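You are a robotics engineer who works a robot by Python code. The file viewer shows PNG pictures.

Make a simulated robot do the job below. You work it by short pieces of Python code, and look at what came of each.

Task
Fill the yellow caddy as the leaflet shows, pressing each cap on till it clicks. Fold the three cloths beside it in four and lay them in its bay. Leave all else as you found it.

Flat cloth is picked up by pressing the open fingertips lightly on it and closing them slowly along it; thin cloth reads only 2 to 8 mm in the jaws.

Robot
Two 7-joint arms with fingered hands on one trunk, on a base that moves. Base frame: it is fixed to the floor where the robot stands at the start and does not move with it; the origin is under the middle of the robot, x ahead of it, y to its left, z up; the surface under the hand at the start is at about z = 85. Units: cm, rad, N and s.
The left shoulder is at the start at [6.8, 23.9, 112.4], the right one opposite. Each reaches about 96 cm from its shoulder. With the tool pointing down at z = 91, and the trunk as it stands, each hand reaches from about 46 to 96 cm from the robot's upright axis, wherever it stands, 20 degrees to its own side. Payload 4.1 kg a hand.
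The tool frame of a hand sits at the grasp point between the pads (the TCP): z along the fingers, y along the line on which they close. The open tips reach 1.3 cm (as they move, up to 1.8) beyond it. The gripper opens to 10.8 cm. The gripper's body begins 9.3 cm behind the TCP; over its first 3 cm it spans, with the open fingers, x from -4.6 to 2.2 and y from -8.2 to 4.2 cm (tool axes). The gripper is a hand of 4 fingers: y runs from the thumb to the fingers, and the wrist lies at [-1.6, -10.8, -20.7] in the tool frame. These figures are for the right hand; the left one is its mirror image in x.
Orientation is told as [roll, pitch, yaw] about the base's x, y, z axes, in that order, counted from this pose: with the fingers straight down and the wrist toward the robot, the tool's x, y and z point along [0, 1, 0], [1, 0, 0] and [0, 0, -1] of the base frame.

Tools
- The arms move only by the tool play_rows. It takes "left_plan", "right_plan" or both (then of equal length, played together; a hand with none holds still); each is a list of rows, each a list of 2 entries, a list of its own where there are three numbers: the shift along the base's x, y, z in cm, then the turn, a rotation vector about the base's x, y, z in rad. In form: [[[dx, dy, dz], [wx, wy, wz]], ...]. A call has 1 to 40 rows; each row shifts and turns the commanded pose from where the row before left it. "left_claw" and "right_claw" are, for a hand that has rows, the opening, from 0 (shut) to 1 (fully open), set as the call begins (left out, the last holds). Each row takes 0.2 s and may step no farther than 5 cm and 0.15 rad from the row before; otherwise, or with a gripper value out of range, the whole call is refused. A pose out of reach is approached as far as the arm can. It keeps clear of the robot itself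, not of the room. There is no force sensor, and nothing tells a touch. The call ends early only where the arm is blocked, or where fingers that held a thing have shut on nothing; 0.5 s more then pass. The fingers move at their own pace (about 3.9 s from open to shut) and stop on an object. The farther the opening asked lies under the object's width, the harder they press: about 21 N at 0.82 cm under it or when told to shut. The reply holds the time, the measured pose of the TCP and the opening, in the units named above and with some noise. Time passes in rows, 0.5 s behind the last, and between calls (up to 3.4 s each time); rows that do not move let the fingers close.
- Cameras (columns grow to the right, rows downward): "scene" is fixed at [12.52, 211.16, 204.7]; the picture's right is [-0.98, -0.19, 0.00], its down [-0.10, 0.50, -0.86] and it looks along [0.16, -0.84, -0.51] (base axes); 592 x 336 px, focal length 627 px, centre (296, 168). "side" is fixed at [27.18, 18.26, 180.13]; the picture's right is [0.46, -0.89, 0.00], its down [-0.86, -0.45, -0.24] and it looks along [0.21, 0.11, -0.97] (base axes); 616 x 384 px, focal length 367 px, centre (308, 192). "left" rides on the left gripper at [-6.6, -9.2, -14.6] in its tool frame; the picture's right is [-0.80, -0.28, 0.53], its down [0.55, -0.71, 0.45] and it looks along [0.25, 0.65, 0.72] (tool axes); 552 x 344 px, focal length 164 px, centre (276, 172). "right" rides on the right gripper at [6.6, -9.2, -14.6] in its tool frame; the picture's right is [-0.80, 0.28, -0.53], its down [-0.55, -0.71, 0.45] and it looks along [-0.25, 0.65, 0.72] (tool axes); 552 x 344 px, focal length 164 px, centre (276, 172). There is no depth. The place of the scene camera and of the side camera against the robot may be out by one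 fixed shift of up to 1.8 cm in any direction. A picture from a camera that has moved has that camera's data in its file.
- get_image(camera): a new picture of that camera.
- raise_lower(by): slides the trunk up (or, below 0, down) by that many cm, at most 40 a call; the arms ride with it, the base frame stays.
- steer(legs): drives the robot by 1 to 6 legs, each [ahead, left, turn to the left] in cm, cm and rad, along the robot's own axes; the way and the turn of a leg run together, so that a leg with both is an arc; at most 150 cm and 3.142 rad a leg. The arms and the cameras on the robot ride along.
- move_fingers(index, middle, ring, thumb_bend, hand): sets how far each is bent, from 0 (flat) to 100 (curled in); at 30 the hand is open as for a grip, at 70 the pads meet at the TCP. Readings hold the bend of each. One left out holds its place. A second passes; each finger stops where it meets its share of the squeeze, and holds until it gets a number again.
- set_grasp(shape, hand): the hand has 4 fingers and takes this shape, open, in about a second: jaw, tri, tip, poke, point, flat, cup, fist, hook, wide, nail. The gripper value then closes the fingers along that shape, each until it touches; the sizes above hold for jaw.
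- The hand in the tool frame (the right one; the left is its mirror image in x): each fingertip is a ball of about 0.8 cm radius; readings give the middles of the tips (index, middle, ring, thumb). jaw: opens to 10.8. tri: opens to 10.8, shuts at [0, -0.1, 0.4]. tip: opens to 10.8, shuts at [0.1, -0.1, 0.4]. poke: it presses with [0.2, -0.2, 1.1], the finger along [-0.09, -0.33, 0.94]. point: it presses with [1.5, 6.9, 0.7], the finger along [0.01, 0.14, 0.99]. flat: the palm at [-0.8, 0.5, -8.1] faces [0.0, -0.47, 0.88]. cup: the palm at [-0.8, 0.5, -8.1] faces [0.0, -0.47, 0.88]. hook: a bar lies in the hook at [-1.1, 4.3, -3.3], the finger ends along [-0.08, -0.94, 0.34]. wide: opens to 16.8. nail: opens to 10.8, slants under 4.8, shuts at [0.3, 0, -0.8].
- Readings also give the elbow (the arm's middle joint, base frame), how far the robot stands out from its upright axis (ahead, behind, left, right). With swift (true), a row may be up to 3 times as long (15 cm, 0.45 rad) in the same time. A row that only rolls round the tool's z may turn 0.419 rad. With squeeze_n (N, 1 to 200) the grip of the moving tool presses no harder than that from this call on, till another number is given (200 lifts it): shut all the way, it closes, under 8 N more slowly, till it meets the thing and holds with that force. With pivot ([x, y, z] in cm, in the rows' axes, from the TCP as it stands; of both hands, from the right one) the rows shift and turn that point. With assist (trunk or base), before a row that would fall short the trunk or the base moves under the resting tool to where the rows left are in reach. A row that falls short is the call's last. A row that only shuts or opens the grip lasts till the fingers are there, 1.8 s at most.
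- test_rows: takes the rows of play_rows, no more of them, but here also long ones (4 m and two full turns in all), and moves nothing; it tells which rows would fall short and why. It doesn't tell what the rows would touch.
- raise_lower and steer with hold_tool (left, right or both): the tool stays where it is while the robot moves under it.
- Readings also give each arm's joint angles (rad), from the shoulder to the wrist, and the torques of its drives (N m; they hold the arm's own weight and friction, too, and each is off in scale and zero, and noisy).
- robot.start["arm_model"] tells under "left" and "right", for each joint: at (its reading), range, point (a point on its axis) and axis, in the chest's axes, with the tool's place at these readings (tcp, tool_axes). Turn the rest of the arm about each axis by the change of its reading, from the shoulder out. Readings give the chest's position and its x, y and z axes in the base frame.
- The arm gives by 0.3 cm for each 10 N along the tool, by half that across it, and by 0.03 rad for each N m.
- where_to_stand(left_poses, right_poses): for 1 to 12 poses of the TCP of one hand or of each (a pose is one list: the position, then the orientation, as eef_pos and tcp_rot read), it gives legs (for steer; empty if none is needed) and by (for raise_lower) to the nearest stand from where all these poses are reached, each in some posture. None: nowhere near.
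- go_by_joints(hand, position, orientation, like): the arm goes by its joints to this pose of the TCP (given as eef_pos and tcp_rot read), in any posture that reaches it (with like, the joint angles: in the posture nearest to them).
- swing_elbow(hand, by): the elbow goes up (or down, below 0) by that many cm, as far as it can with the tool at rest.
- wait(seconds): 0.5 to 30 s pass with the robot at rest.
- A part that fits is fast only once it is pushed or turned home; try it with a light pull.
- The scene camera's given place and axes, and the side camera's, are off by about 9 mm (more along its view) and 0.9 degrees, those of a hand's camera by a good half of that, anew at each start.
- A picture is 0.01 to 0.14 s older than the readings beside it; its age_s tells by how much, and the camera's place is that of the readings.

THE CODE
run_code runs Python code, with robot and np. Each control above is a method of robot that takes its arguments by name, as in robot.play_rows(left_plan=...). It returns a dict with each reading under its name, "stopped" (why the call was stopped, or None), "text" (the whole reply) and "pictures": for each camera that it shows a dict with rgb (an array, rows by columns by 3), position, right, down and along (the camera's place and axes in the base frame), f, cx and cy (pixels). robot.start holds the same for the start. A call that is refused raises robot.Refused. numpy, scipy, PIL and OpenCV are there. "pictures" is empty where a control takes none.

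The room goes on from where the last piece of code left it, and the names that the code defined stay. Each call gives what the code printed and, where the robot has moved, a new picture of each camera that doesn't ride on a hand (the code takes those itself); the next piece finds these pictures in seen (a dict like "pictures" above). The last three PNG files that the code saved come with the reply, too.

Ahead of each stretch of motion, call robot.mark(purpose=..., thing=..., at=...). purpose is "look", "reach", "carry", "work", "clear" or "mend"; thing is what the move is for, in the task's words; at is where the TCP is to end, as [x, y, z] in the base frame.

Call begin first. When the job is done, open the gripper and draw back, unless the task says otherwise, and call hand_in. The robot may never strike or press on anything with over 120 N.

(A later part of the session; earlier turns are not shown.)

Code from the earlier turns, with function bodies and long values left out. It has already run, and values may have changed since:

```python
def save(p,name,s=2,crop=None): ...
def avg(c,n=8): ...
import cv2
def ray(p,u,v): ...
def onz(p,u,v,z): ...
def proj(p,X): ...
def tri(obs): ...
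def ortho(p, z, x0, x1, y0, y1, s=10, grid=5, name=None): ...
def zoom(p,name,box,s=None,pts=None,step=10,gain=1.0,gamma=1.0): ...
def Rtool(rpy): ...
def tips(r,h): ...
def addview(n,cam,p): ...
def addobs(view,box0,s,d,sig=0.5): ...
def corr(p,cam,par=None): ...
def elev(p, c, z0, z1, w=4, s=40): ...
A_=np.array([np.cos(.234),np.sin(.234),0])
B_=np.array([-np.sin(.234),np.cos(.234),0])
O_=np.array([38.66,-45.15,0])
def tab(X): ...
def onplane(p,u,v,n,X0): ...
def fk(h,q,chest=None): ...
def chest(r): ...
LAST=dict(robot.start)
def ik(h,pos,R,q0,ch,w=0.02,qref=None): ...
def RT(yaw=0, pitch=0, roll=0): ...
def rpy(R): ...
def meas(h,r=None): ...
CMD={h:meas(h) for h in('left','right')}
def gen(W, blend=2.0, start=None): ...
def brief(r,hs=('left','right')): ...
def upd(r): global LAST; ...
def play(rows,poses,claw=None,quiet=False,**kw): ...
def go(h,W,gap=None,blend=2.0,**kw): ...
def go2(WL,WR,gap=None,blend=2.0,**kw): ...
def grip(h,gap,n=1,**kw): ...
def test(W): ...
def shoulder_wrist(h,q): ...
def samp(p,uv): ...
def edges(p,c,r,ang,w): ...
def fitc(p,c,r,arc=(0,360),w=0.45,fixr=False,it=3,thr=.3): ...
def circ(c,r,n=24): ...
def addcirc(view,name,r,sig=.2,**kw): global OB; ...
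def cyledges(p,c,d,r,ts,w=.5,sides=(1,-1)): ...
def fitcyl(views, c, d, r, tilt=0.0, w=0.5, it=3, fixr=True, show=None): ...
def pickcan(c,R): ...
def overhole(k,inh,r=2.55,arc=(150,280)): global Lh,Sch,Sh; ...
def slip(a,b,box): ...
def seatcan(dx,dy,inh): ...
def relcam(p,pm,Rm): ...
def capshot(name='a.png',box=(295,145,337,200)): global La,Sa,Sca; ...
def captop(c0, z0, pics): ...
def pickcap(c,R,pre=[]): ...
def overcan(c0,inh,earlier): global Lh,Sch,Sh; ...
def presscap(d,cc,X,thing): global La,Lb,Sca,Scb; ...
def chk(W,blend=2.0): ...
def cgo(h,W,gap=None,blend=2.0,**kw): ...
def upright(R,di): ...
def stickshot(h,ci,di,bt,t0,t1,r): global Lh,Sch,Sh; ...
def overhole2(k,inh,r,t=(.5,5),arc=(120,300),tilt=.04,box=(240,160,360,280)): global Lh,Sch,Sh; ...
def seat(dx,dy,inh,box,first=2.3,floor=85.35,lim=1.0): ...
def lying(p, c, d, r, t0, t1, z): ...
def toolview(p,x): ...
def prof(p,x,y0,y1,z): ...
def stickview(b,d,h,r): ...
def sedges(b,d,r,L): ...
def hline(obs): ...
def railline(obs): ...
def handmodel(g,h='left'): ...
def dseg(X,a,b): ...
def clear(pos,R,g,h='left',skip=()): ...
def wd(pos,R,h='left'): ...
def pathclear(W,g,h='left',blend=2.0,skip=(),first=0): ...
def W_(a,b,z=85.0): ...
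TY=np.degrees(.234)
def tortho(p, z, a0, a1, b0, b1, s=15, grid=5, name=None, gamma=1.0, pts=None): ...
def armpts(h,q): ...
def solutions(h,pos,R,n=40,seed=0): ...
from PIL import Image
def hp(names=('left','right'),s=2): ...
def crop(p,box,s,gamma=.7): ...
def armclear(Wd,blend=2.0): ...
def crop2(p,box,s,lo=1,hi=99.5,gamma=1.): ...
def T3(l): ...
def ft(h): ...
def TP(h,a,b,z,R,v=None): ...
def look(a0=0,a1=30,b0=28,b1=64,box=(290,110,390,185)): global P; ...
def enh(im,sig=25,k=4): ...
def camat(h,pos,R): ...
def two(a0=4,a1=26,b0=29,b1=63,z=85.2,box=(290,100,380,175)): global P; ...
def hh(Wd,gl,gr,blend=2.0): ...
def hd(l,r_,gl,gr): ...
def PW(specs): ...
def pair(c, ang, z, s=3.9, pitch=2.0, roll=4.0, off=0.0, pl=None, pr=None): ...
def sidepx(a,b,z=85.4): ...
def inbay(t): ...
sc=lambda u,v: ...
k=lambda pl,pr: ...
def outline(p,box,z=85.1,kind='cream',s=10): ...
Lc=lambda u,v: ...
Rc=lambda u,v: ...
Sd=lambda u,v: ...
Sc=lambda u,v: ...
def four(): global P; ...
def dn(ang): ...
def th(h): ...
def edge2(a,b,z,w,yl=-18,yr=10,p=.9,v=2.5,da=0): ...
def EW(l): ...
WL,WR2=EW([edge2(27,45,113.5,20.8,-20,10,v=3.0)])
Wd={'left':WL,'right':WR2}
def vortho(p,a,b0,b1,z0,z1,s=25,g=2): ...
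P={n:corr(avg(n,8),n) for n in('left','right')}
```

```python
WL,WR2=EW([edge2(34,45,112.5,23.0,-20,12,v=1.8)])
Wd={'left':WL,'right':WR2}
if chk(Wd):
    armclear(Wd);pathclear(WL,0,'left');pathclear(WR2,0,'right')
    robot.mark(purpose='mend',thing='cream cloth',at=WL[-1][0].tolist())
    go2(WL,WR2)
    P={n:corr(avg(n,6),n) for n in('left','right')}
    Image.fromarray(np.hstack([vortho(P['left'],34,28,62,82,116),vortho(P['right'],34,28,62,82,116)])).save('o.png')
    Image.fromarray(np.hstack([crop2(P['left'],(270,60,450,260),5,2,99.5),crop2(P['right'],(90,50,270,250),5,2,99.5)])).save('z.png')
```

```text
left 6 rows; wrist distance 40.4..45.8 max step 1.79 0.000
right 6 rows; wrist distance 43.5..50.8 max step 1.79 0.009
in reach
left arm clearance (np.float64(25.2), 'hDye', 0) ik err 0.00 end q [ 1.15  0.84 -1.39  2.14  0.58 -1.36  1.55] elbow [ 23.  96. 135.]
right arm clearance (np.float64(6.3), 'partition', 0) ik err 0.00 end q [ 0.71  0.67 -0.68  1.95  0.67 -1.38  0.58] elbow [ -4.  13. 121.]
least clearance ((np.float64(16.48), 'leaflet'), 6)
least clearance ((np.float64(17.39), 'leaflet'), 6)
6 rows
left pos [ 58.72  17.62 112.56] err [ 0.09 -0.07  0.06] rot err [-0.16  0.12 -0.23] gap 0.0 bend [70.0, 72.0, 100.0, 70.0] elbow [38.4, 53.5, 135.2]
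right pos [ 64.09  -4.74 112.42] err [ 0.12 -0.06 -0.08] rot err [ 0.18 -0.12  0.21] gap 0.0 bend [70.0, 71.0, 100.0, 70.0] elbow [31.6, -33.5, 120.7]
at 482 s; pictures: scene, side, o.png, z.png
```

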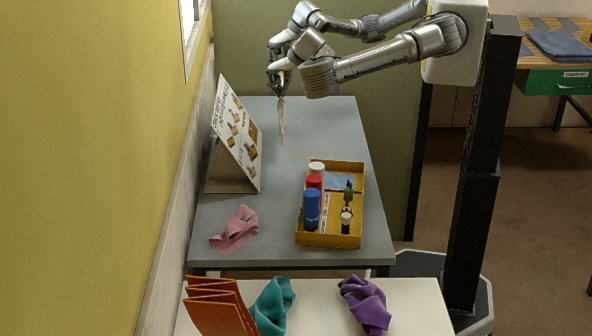

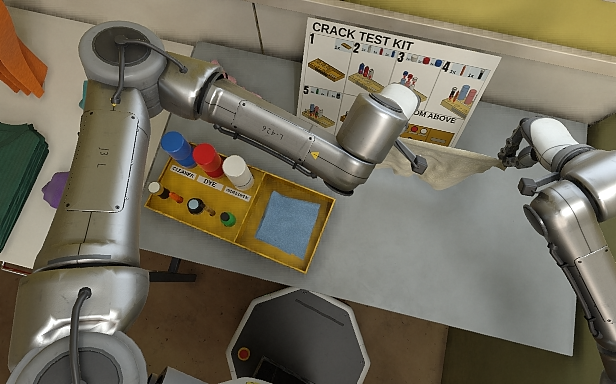

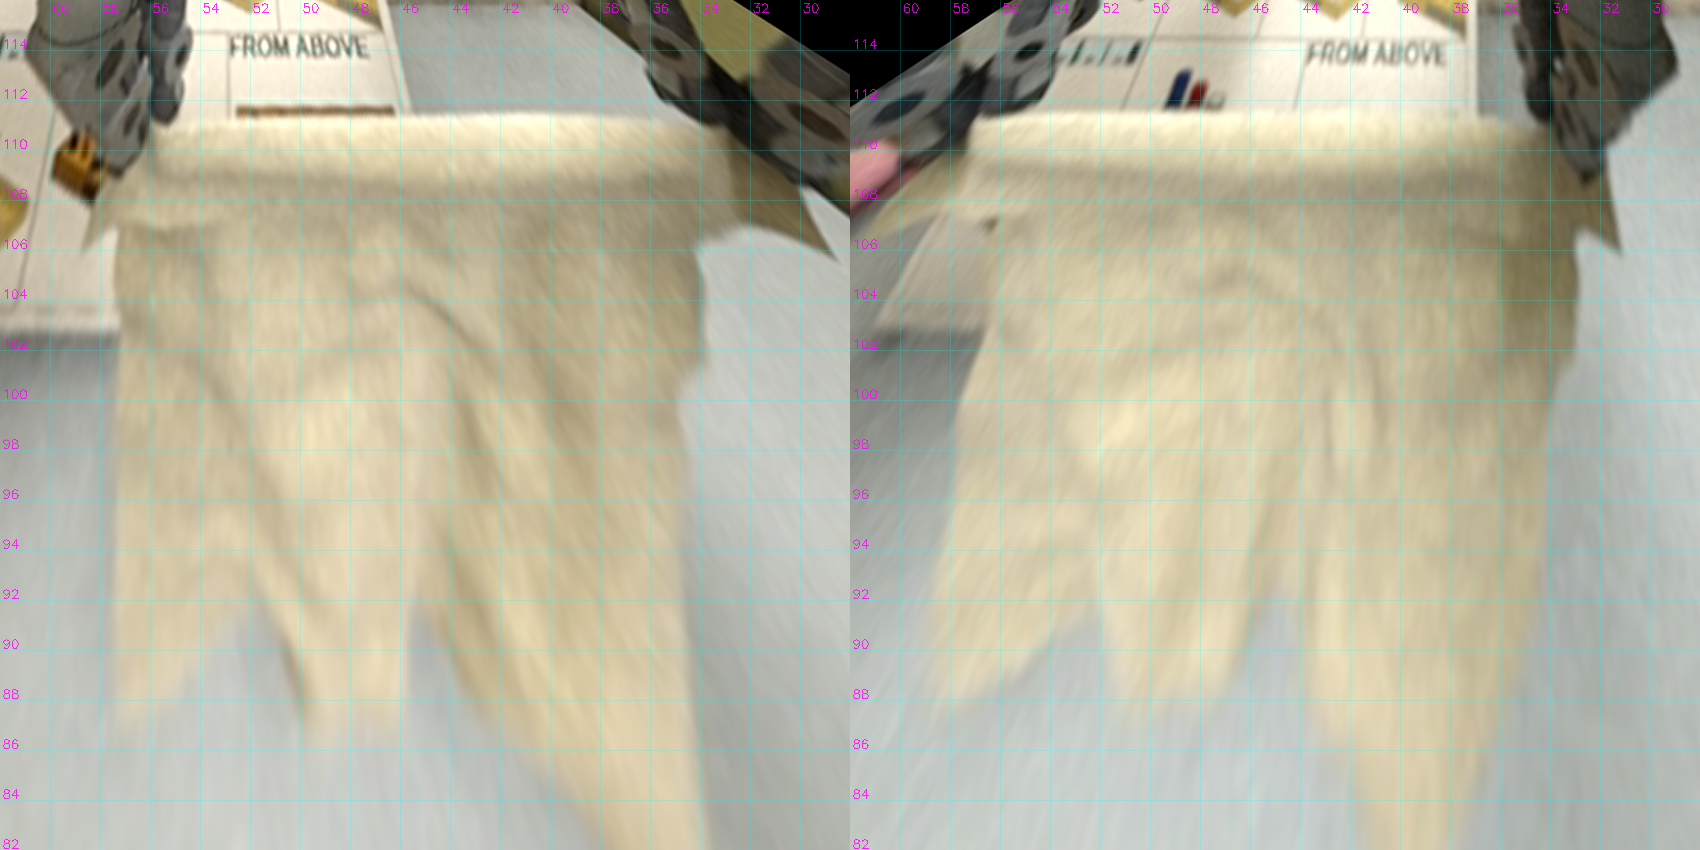

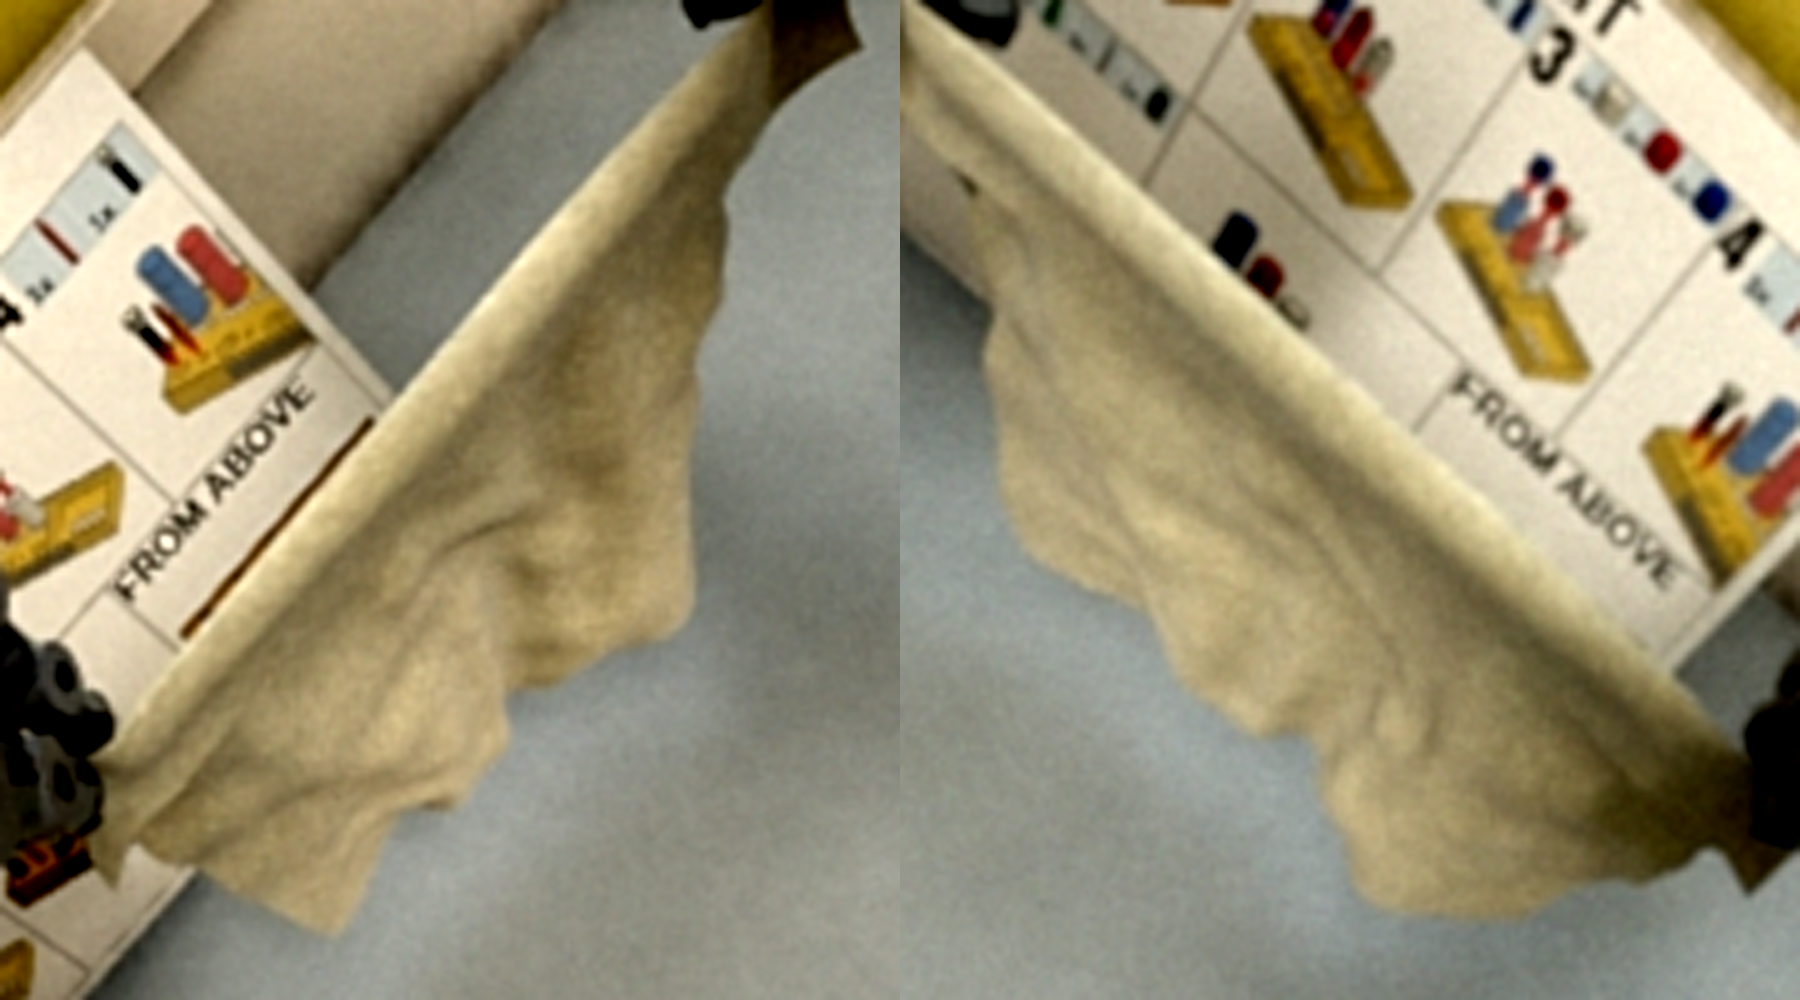

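```python
WL,WR2=EW([edge2(35,45,109.5,22.7,-20,12,v=1.6),edge2(32.5,45,106.3,22.7,-20,12,v=1.6),edge2(12,45,92,22.7,-20,12,v=1.8),edge2(7.5,45,90.0,22.7,-20,12,v=1.3)])
Wd={'left':WL,'right':WR2}
if chk(Wd):
    armclear(Wd);pathclear(WL,0,'left');pathclear(WR2,0,'right')
    robot.mark(purpose='mend',thing='cream cloth',at=WL[-1][0].tolist())
    go2(WL,WR2)
    two(0,38,26,64,85.2,(280,100,380,175))
```

```text
left 25 rows; wrist distance 40.8..47.0 max step 1.74 0.000
right 25 rows; wrist distance 40.0..52.0 max step 1.74 0.000
in reach
left arm clearance (np.float64(7.0), 'hBrush', 25) ik err 0.00 end q [ 0.65  0.51 -1.83  2.13 -0.17 -1.64  1.88] elbow [ 12.  92. 114.]
right arm clearance (np.float64(7.3), 'partition', 14) ik err 0.00 end q [-0.1   0.77 -0.8   2.2   0.06 -0.97  0.62] elbow [-33.  14. 112.]
least clearance ((np.float64(6.83), 'rim'), 25)
least clearance ((np.float64(15.24), 'leaflet'), 4)
25 rows
left pos [32.86 11.29 90.09] err [-0.03 -0.11  0.09] rot err [-0.09  0.22 -0.23] gap 0.0 bend [70.0, 71.0, 100.0, 70.0] elbow [28.6, 47.2, 114.0]
right pos [ 38.24 -10.8   89.97] err [ 0.09 -0.12 -0.03] rot err [0.12 0.29 0.09] gap 0.0 bend [70.0, 71.0, 100.0, 70.0] elbow [3.3, -39.3, 112.4]
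at 488 s; pictures: scene, side, left.png, right.png, o.png
```

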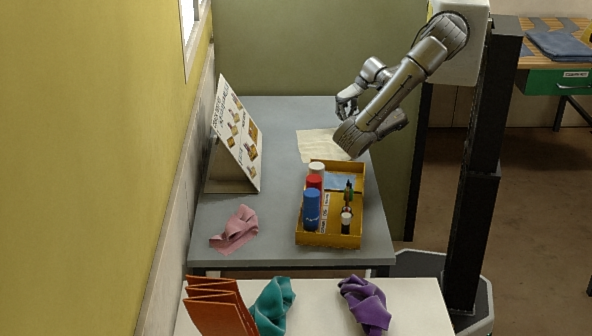

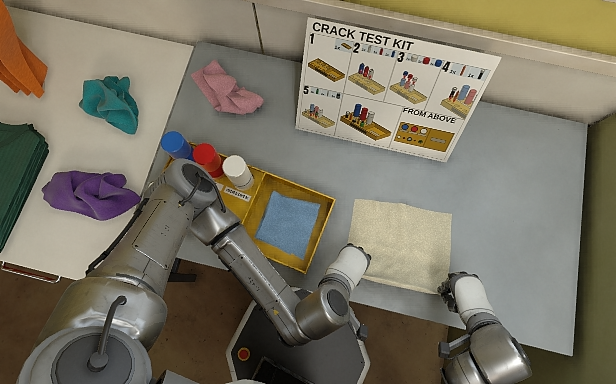

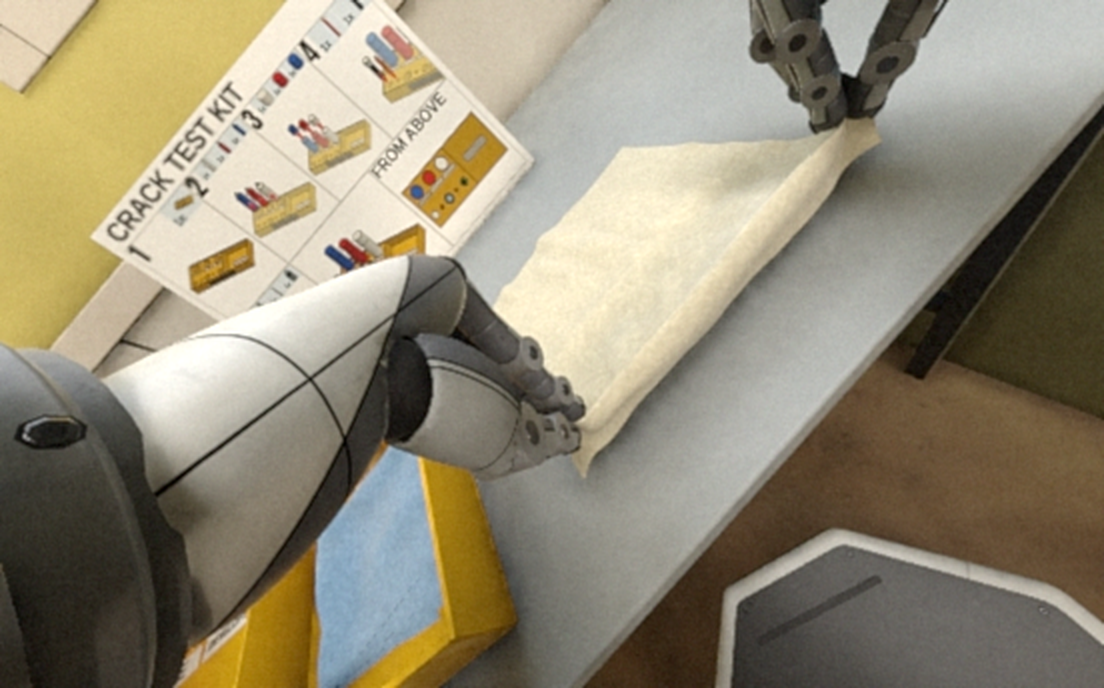

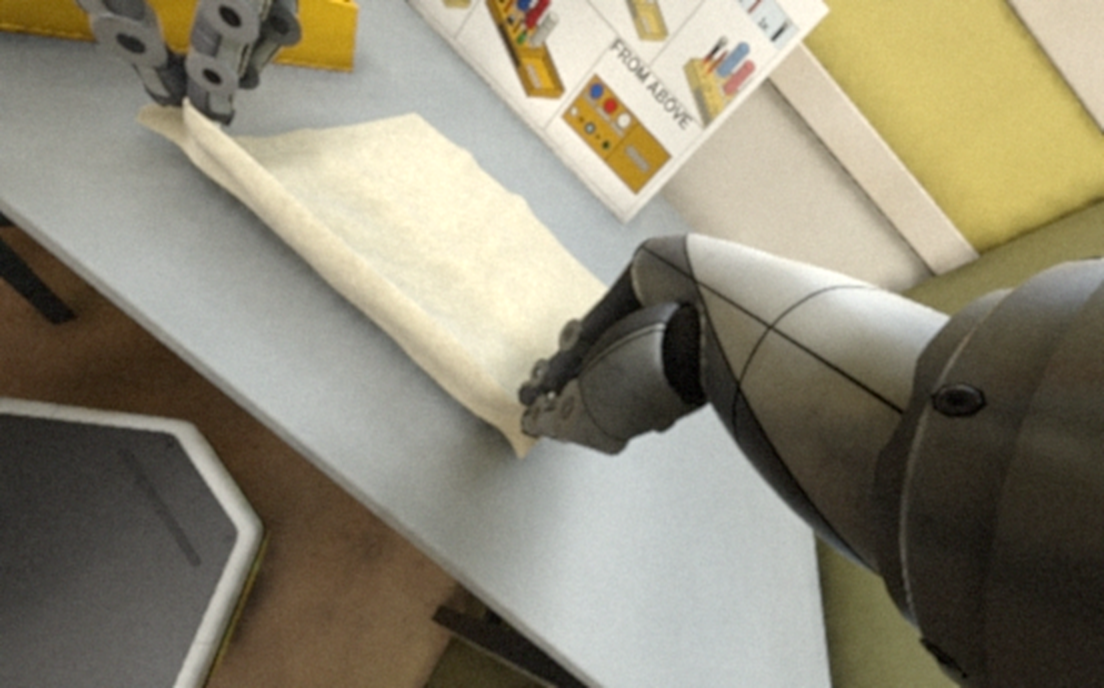

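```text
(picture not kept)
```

```python
WL,WR2=EW([edge2(7.5,45,89.1,22.7,-20,12,v=.9),edge2(9.7,45,86.9,22.6,-20,12,v=1.0),edge2(9.9,45,86.1,22.6,-20,12,v=.6)])
robot.mark(purpose='mend',thing='cream cloth',at=WL[-1][0].tolist())
go2(WL,WR2,blend=1.5)
WL,WR2=EW([edge2(7.9,45.1,86.1,23.6,-20,12,v=.35),edge2(5.4,45.1,86.1,23.6,-20,12,v=.7)])
go2(WL,WR2,gap=3.4,blend=1.5)
two(-3,33,26,62,85.2,(290,100,390,175))
```

```text
7 rows
left pos [35.1  11.76 86.54] err [-0.14 -0.15  0.44] rot err [-0.2   0.24 -0.23] gap 0.0 bend [70.0, 71.0, 100.0, 70.0] elbow [28.5, 47.5, 114.1]
right pos [ 40.5  -10.11  86.48] err [ 0.02 -0.04  0.38] rot err [0.11 0.16 0.09] gap 0.0 bend [70.0, 71.0, 100.0, 70.0] elbow [5.0, -37.5, 110.9]
12 rows
left pos [30.67 11.37 86.35] err [-0.05 -0.08  0.25] rot err [-0.2   0.24 -0.23] gap 2.66 bend [59.0, 61.0, 96.0, 61.0] elbow [26.4, 47.0, 112.2]
right pos [ 36.33 -11.6   86.31] err [ 0.14 -0.09  0.21] rot err [0.11 0.03 0.09] gap 2.89 bend [55.0, 62.0, 96.0, 61.0] elbow [0.8, -38.8, 112.2]
at 493 s; pictures: scene, side, left.png, right.png, o.png
```

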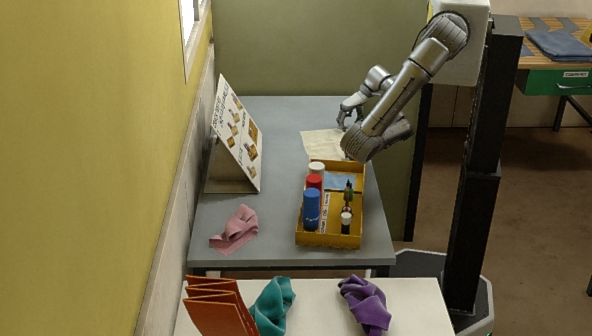

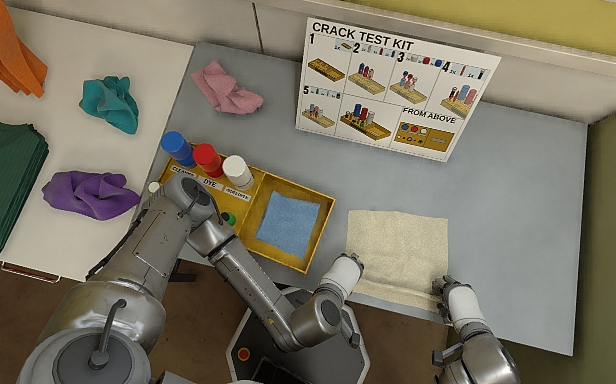

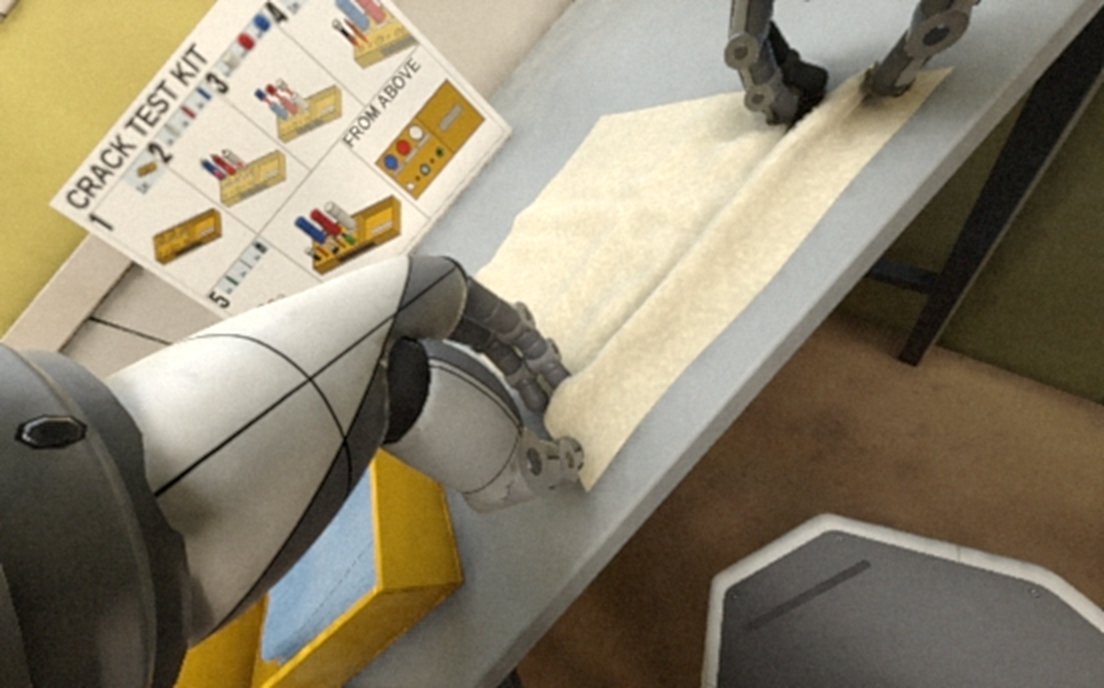

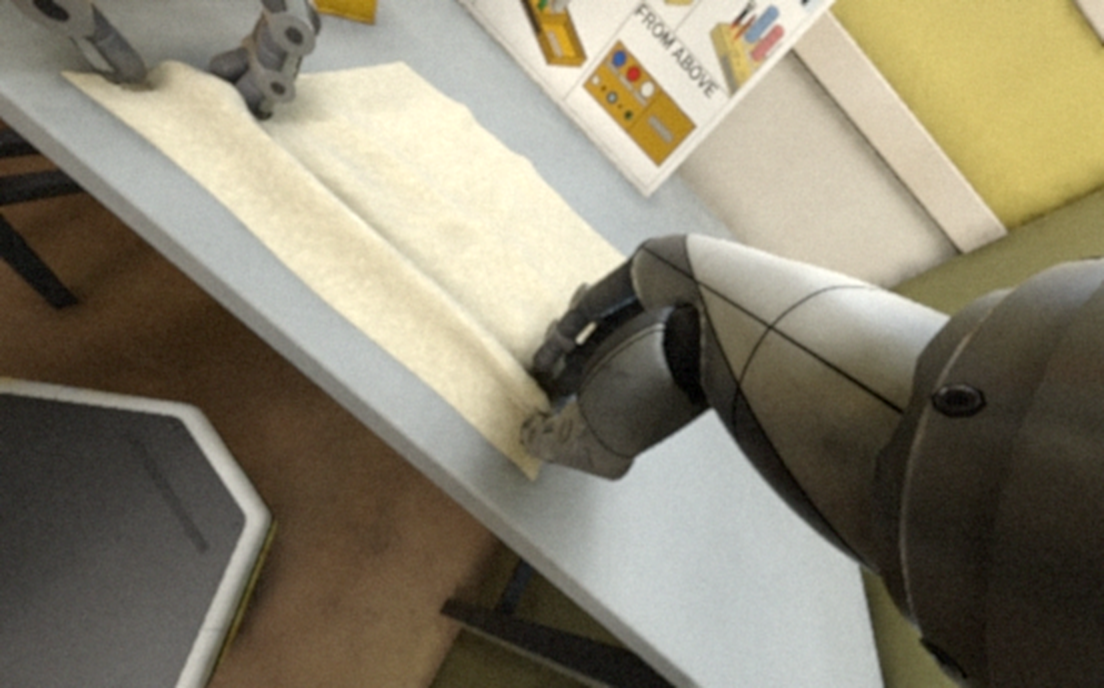

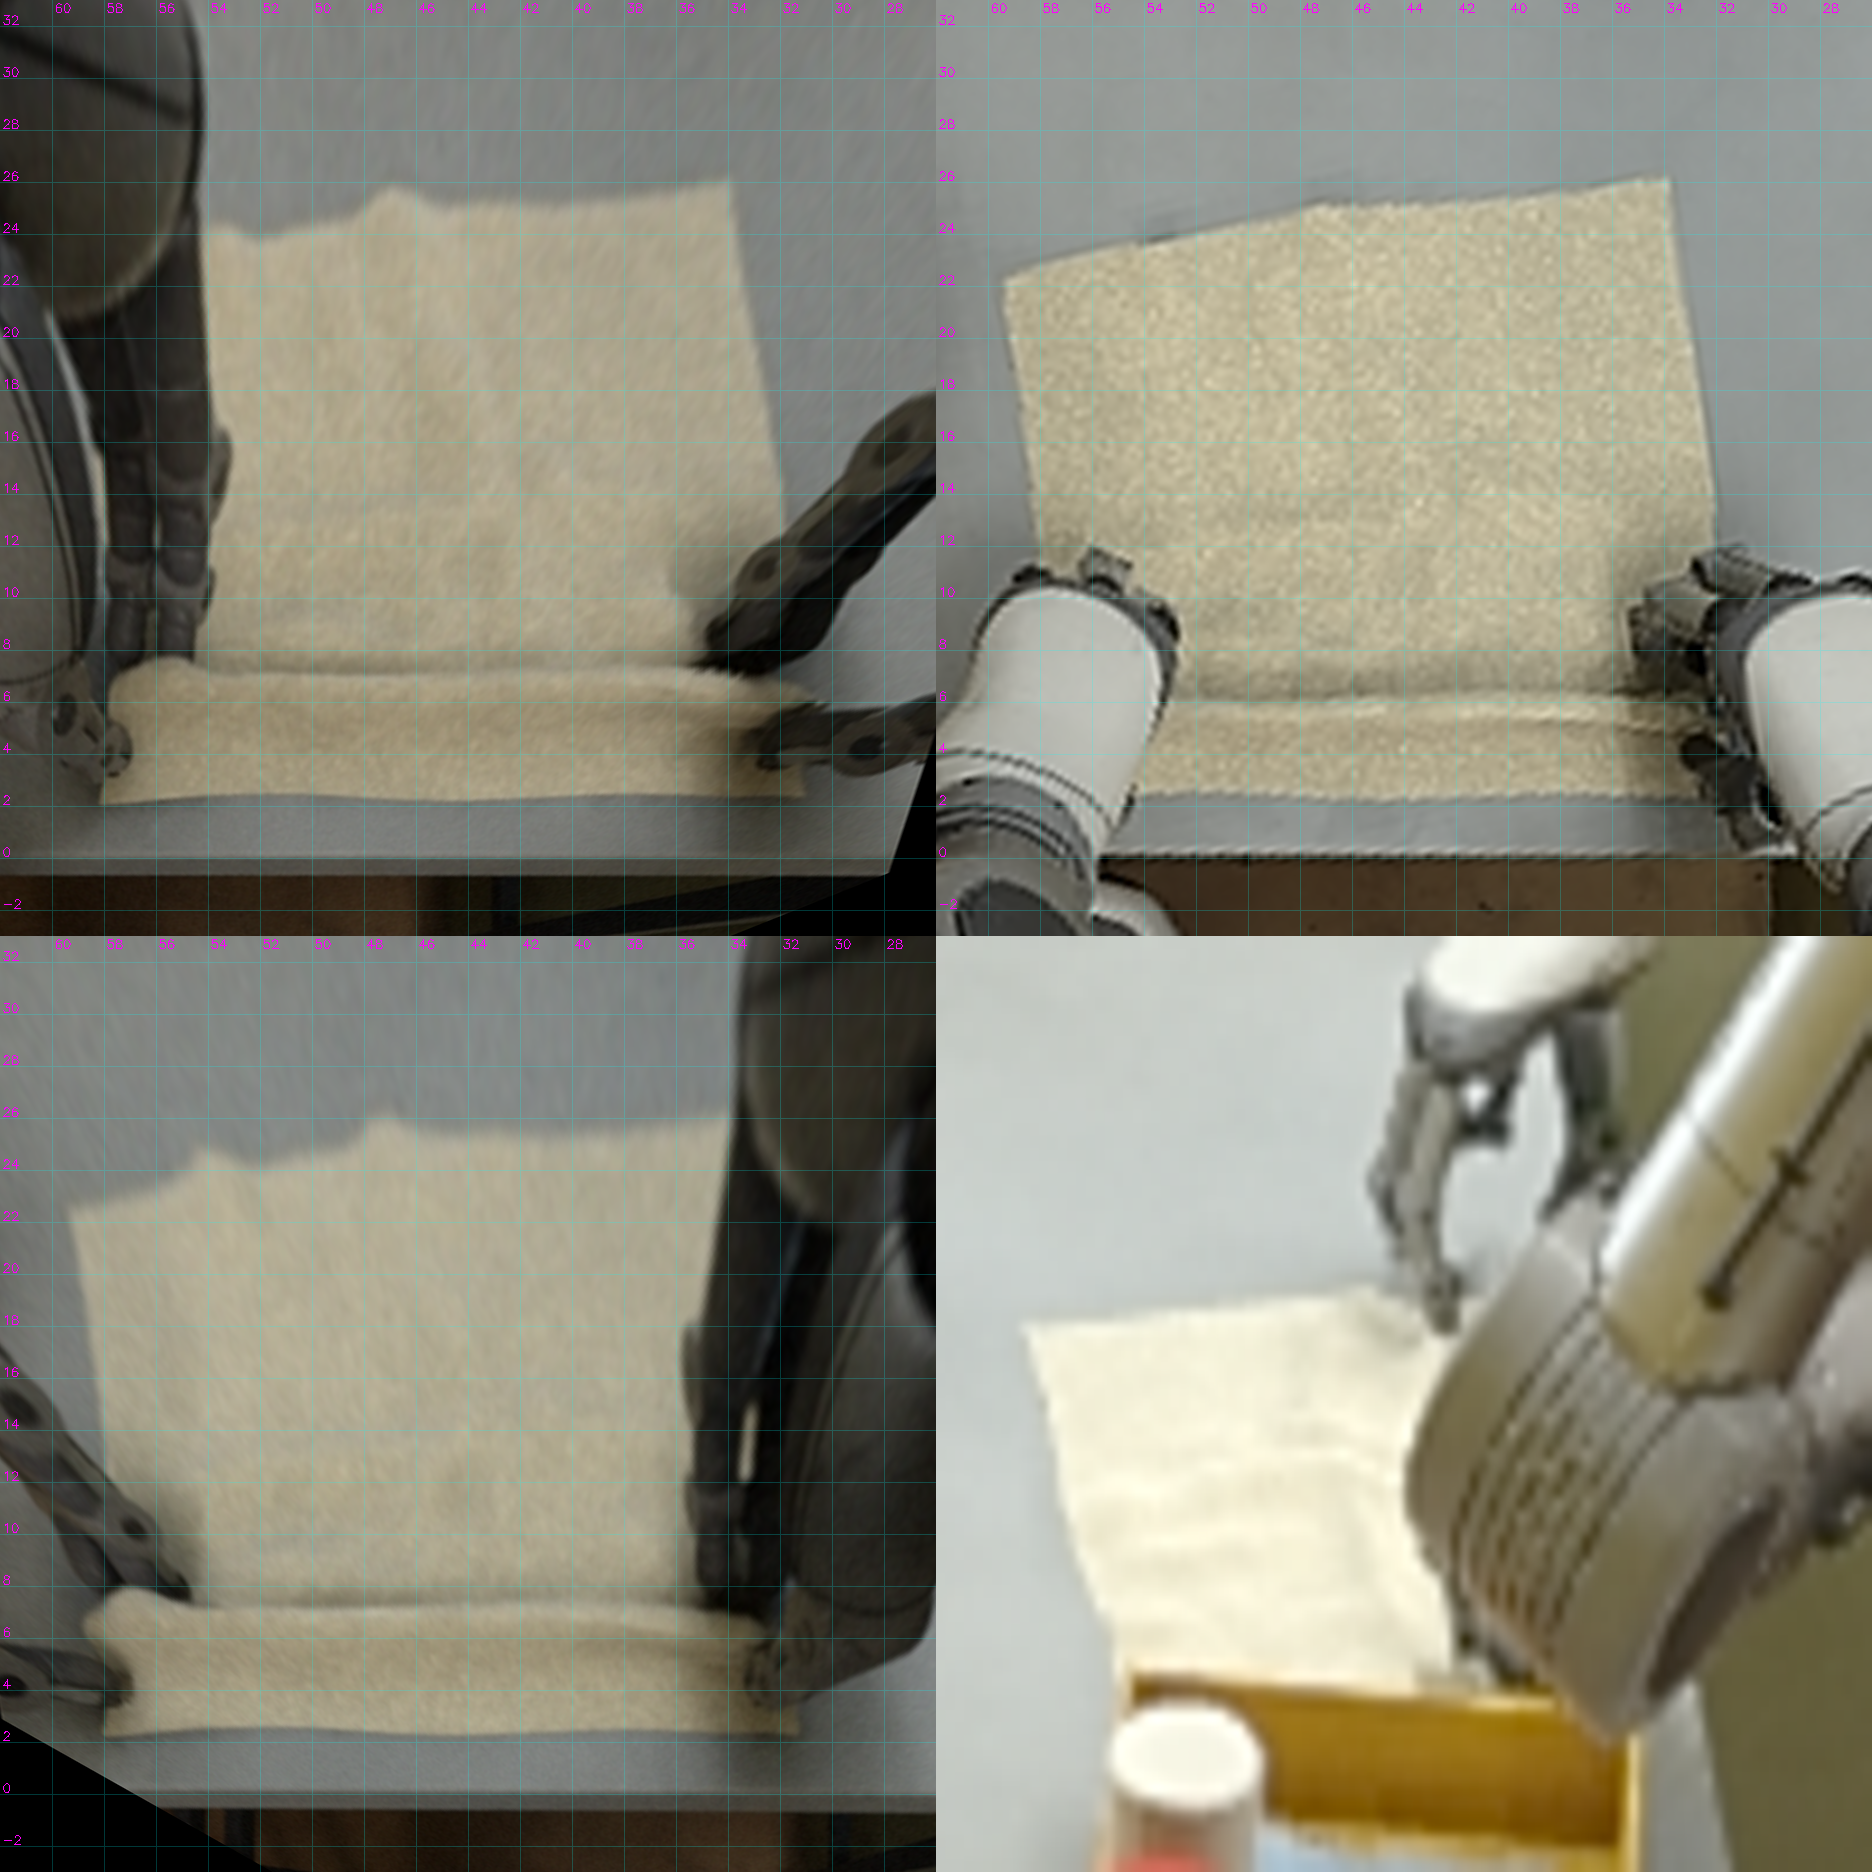

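```python
P={n:corr(avg(n,10),n) for n in('left','right')}
a=crop2(P['right'],(20,0,170,90),6,2,99.8);b=crop2(P['left'],(225,150,375,255),6,2,99.8)[:540]
c=crop2(P['left'],(345,0,495,90),6,2,99.8);d=crop2(P['right'],(200,160,350,250),6,2,99.8)
Image.fromarray(np.vstack([np.hstack([a,b]),np.hstack([c,d])])).save('o.png')
for h in('left','right'): print(h,tab(tips(LAST,h)).round(2).tolist())
```

```text
left [[7.15, 55.21, 85.97], [7.42, 56.97, 85.98], [5.49, 59.67, 92.38], [3.53, 57.58, 86.01]]
right [[8.06, 34.63, 86.02], [7.55, 32.64, 86.04], [5.32, 30.37, 92.45], [3.82, 32.78, 86.07]]
at 493 s; pictures: o.png
```

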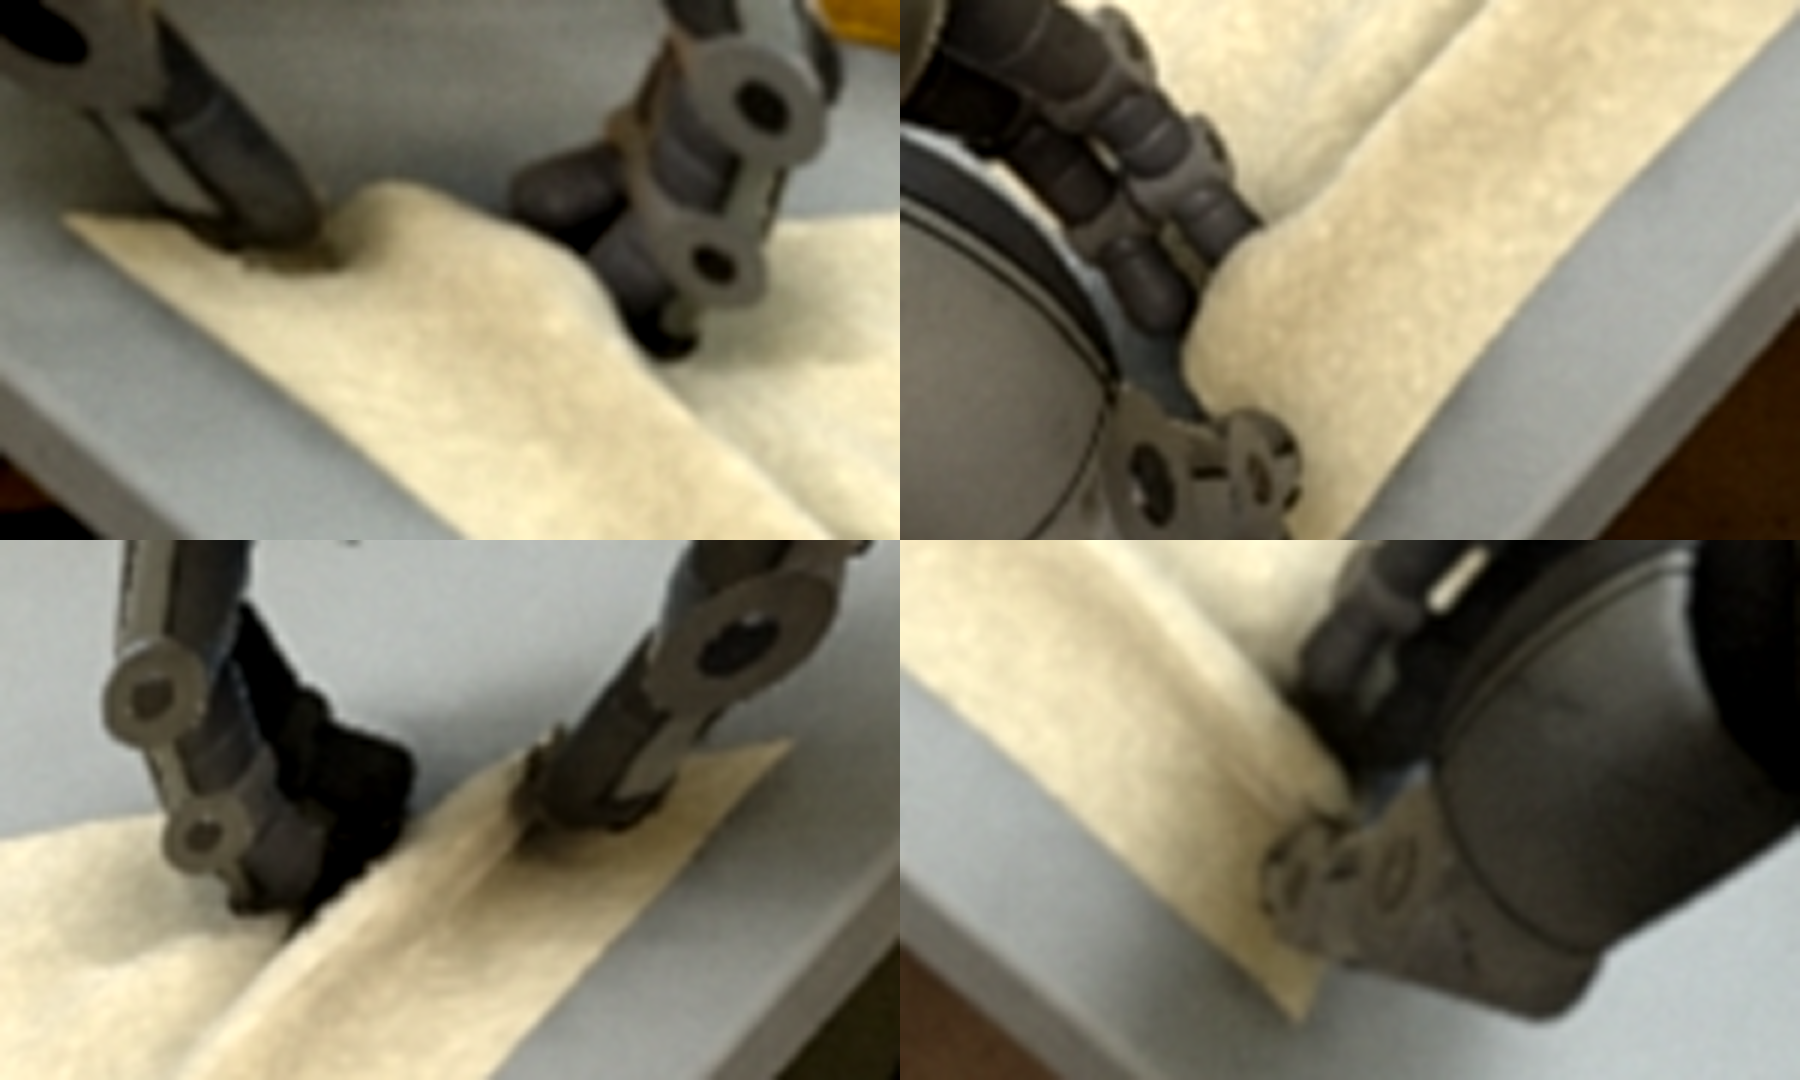

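```python
tl=np.array([.15,-2.2,.37]);thw=CMD['left'][0]+CMD['left'][1]@tl
Rl=RT(TY-20,20,0);pl=thw-Rl@tl-[0,0,.03]
pr0=CMD['right'][0]+[0,0,3.2]
robot.mark(purpose='mend',thing='cream cloth',at=W_(18.6,52.6,86).tolist())
Rr=RT(TY+60,1.0,0);pr=W_(18.6,52.6,86.08)
WL=[(None,None,1),(pl,Rl,1),(None,None,1),(None,None,1)]
WR2=[(pr0,None,1.4),(W_(13,42,91.5),RT(TY+42,1,0),2.6),(pr+[0,0,3],Rr,2.6),(pr,None,1.0)]
Wd={'left':WL,'right':WR2}
ok=chk(Wd);armclear(Wd);hh(Wd,3.4,3.4)
print(tab(thw),tab(pl))
```

```text
left 17 rows; wrist distance 43.4..44.8 max step 0.15 0.071
right 17 rows; wrist distance 40.3..54.3 max step 2.52 0.112
in reach
left arm clearance (np.float64(4.9), 'hBrush', 17) ik err 0.00 end q [ 0.53  0.44 -2.    1.89 -0.62 -1.69  2.03] elbow [  7.  92. 110.]
right arm clearance (np.float64(6.1), 'partition', 7) ik err 0.00 end q [ 0.53  0.54 -1.23  1.8   0.66 -0.8   0.01] elbow [ -9.  18. 113.]
hand to hand (6.4, 17)
[ 3.39 57.79 85.7 ] [ 5.16 56.99 86.77]
at 493 s; pictures: scene, side
```

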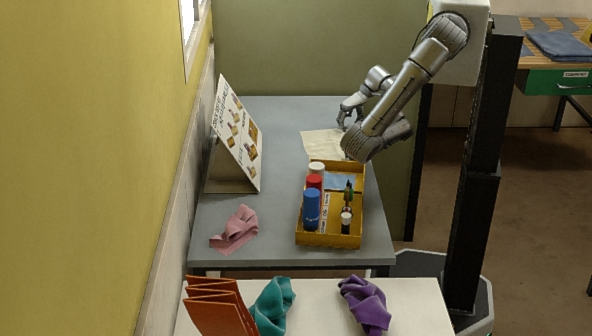

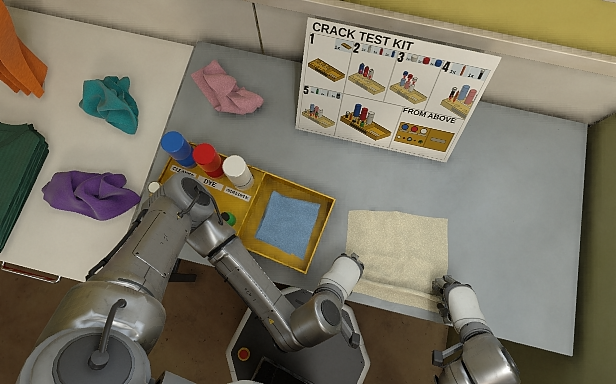

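```python
pr=W_(19.2,54.0,86.08)
WR2=[(pr0,None,1.4),(W_(13,42,91),RT(TY+42,1,0),2.6),(pr+[0,0,2.6],Rr,2.6),(pr,None,1.0)]
Wd={'left':WL,'right':WR2};hh(Wd,3.4,3.4)
go2(WL,WR2)
pe=W_(24.7,54.2,86.08)
robot.mark(purpose='mend',thing='cream cloth',at=pe.tolist())
go('right',[(pe,None,.9)])
two(-3,33,26,62,85.2,(290,100,390,175))
```

```text
hand to hand (5.5, 17)
17 rows
left pos [30.47 11.36 87.19] err [ 0.   -0.12  0.42] rot err [-0.12 -0.1  -0.04] gap 3.55 bend [57.0, 58.0, 95.0, 57.0] elbow [24.3, 45.7, 110.4]
right pos [44.86 11.81 86.36] err [ 0.04 -0.02  0.28] rot err [-0.3   0.09 -0.13] gap 3.48 bend [58.0, 57.0, 95.0, 57.0] elbow [26.4, -28.5, 112.7]
9 rows
right pos [50.13 13.28 86.34] err [ 0.01 -0.02  0.26] rot err [-0.38  0.23 -0.12] gap 3.66 bend [57.0, 57.0, 95.0, 56.0] elbow [30.0, -25.7, 114.3]
at 499 s; pictures: scene, side, left.png, right.png, o.png
```

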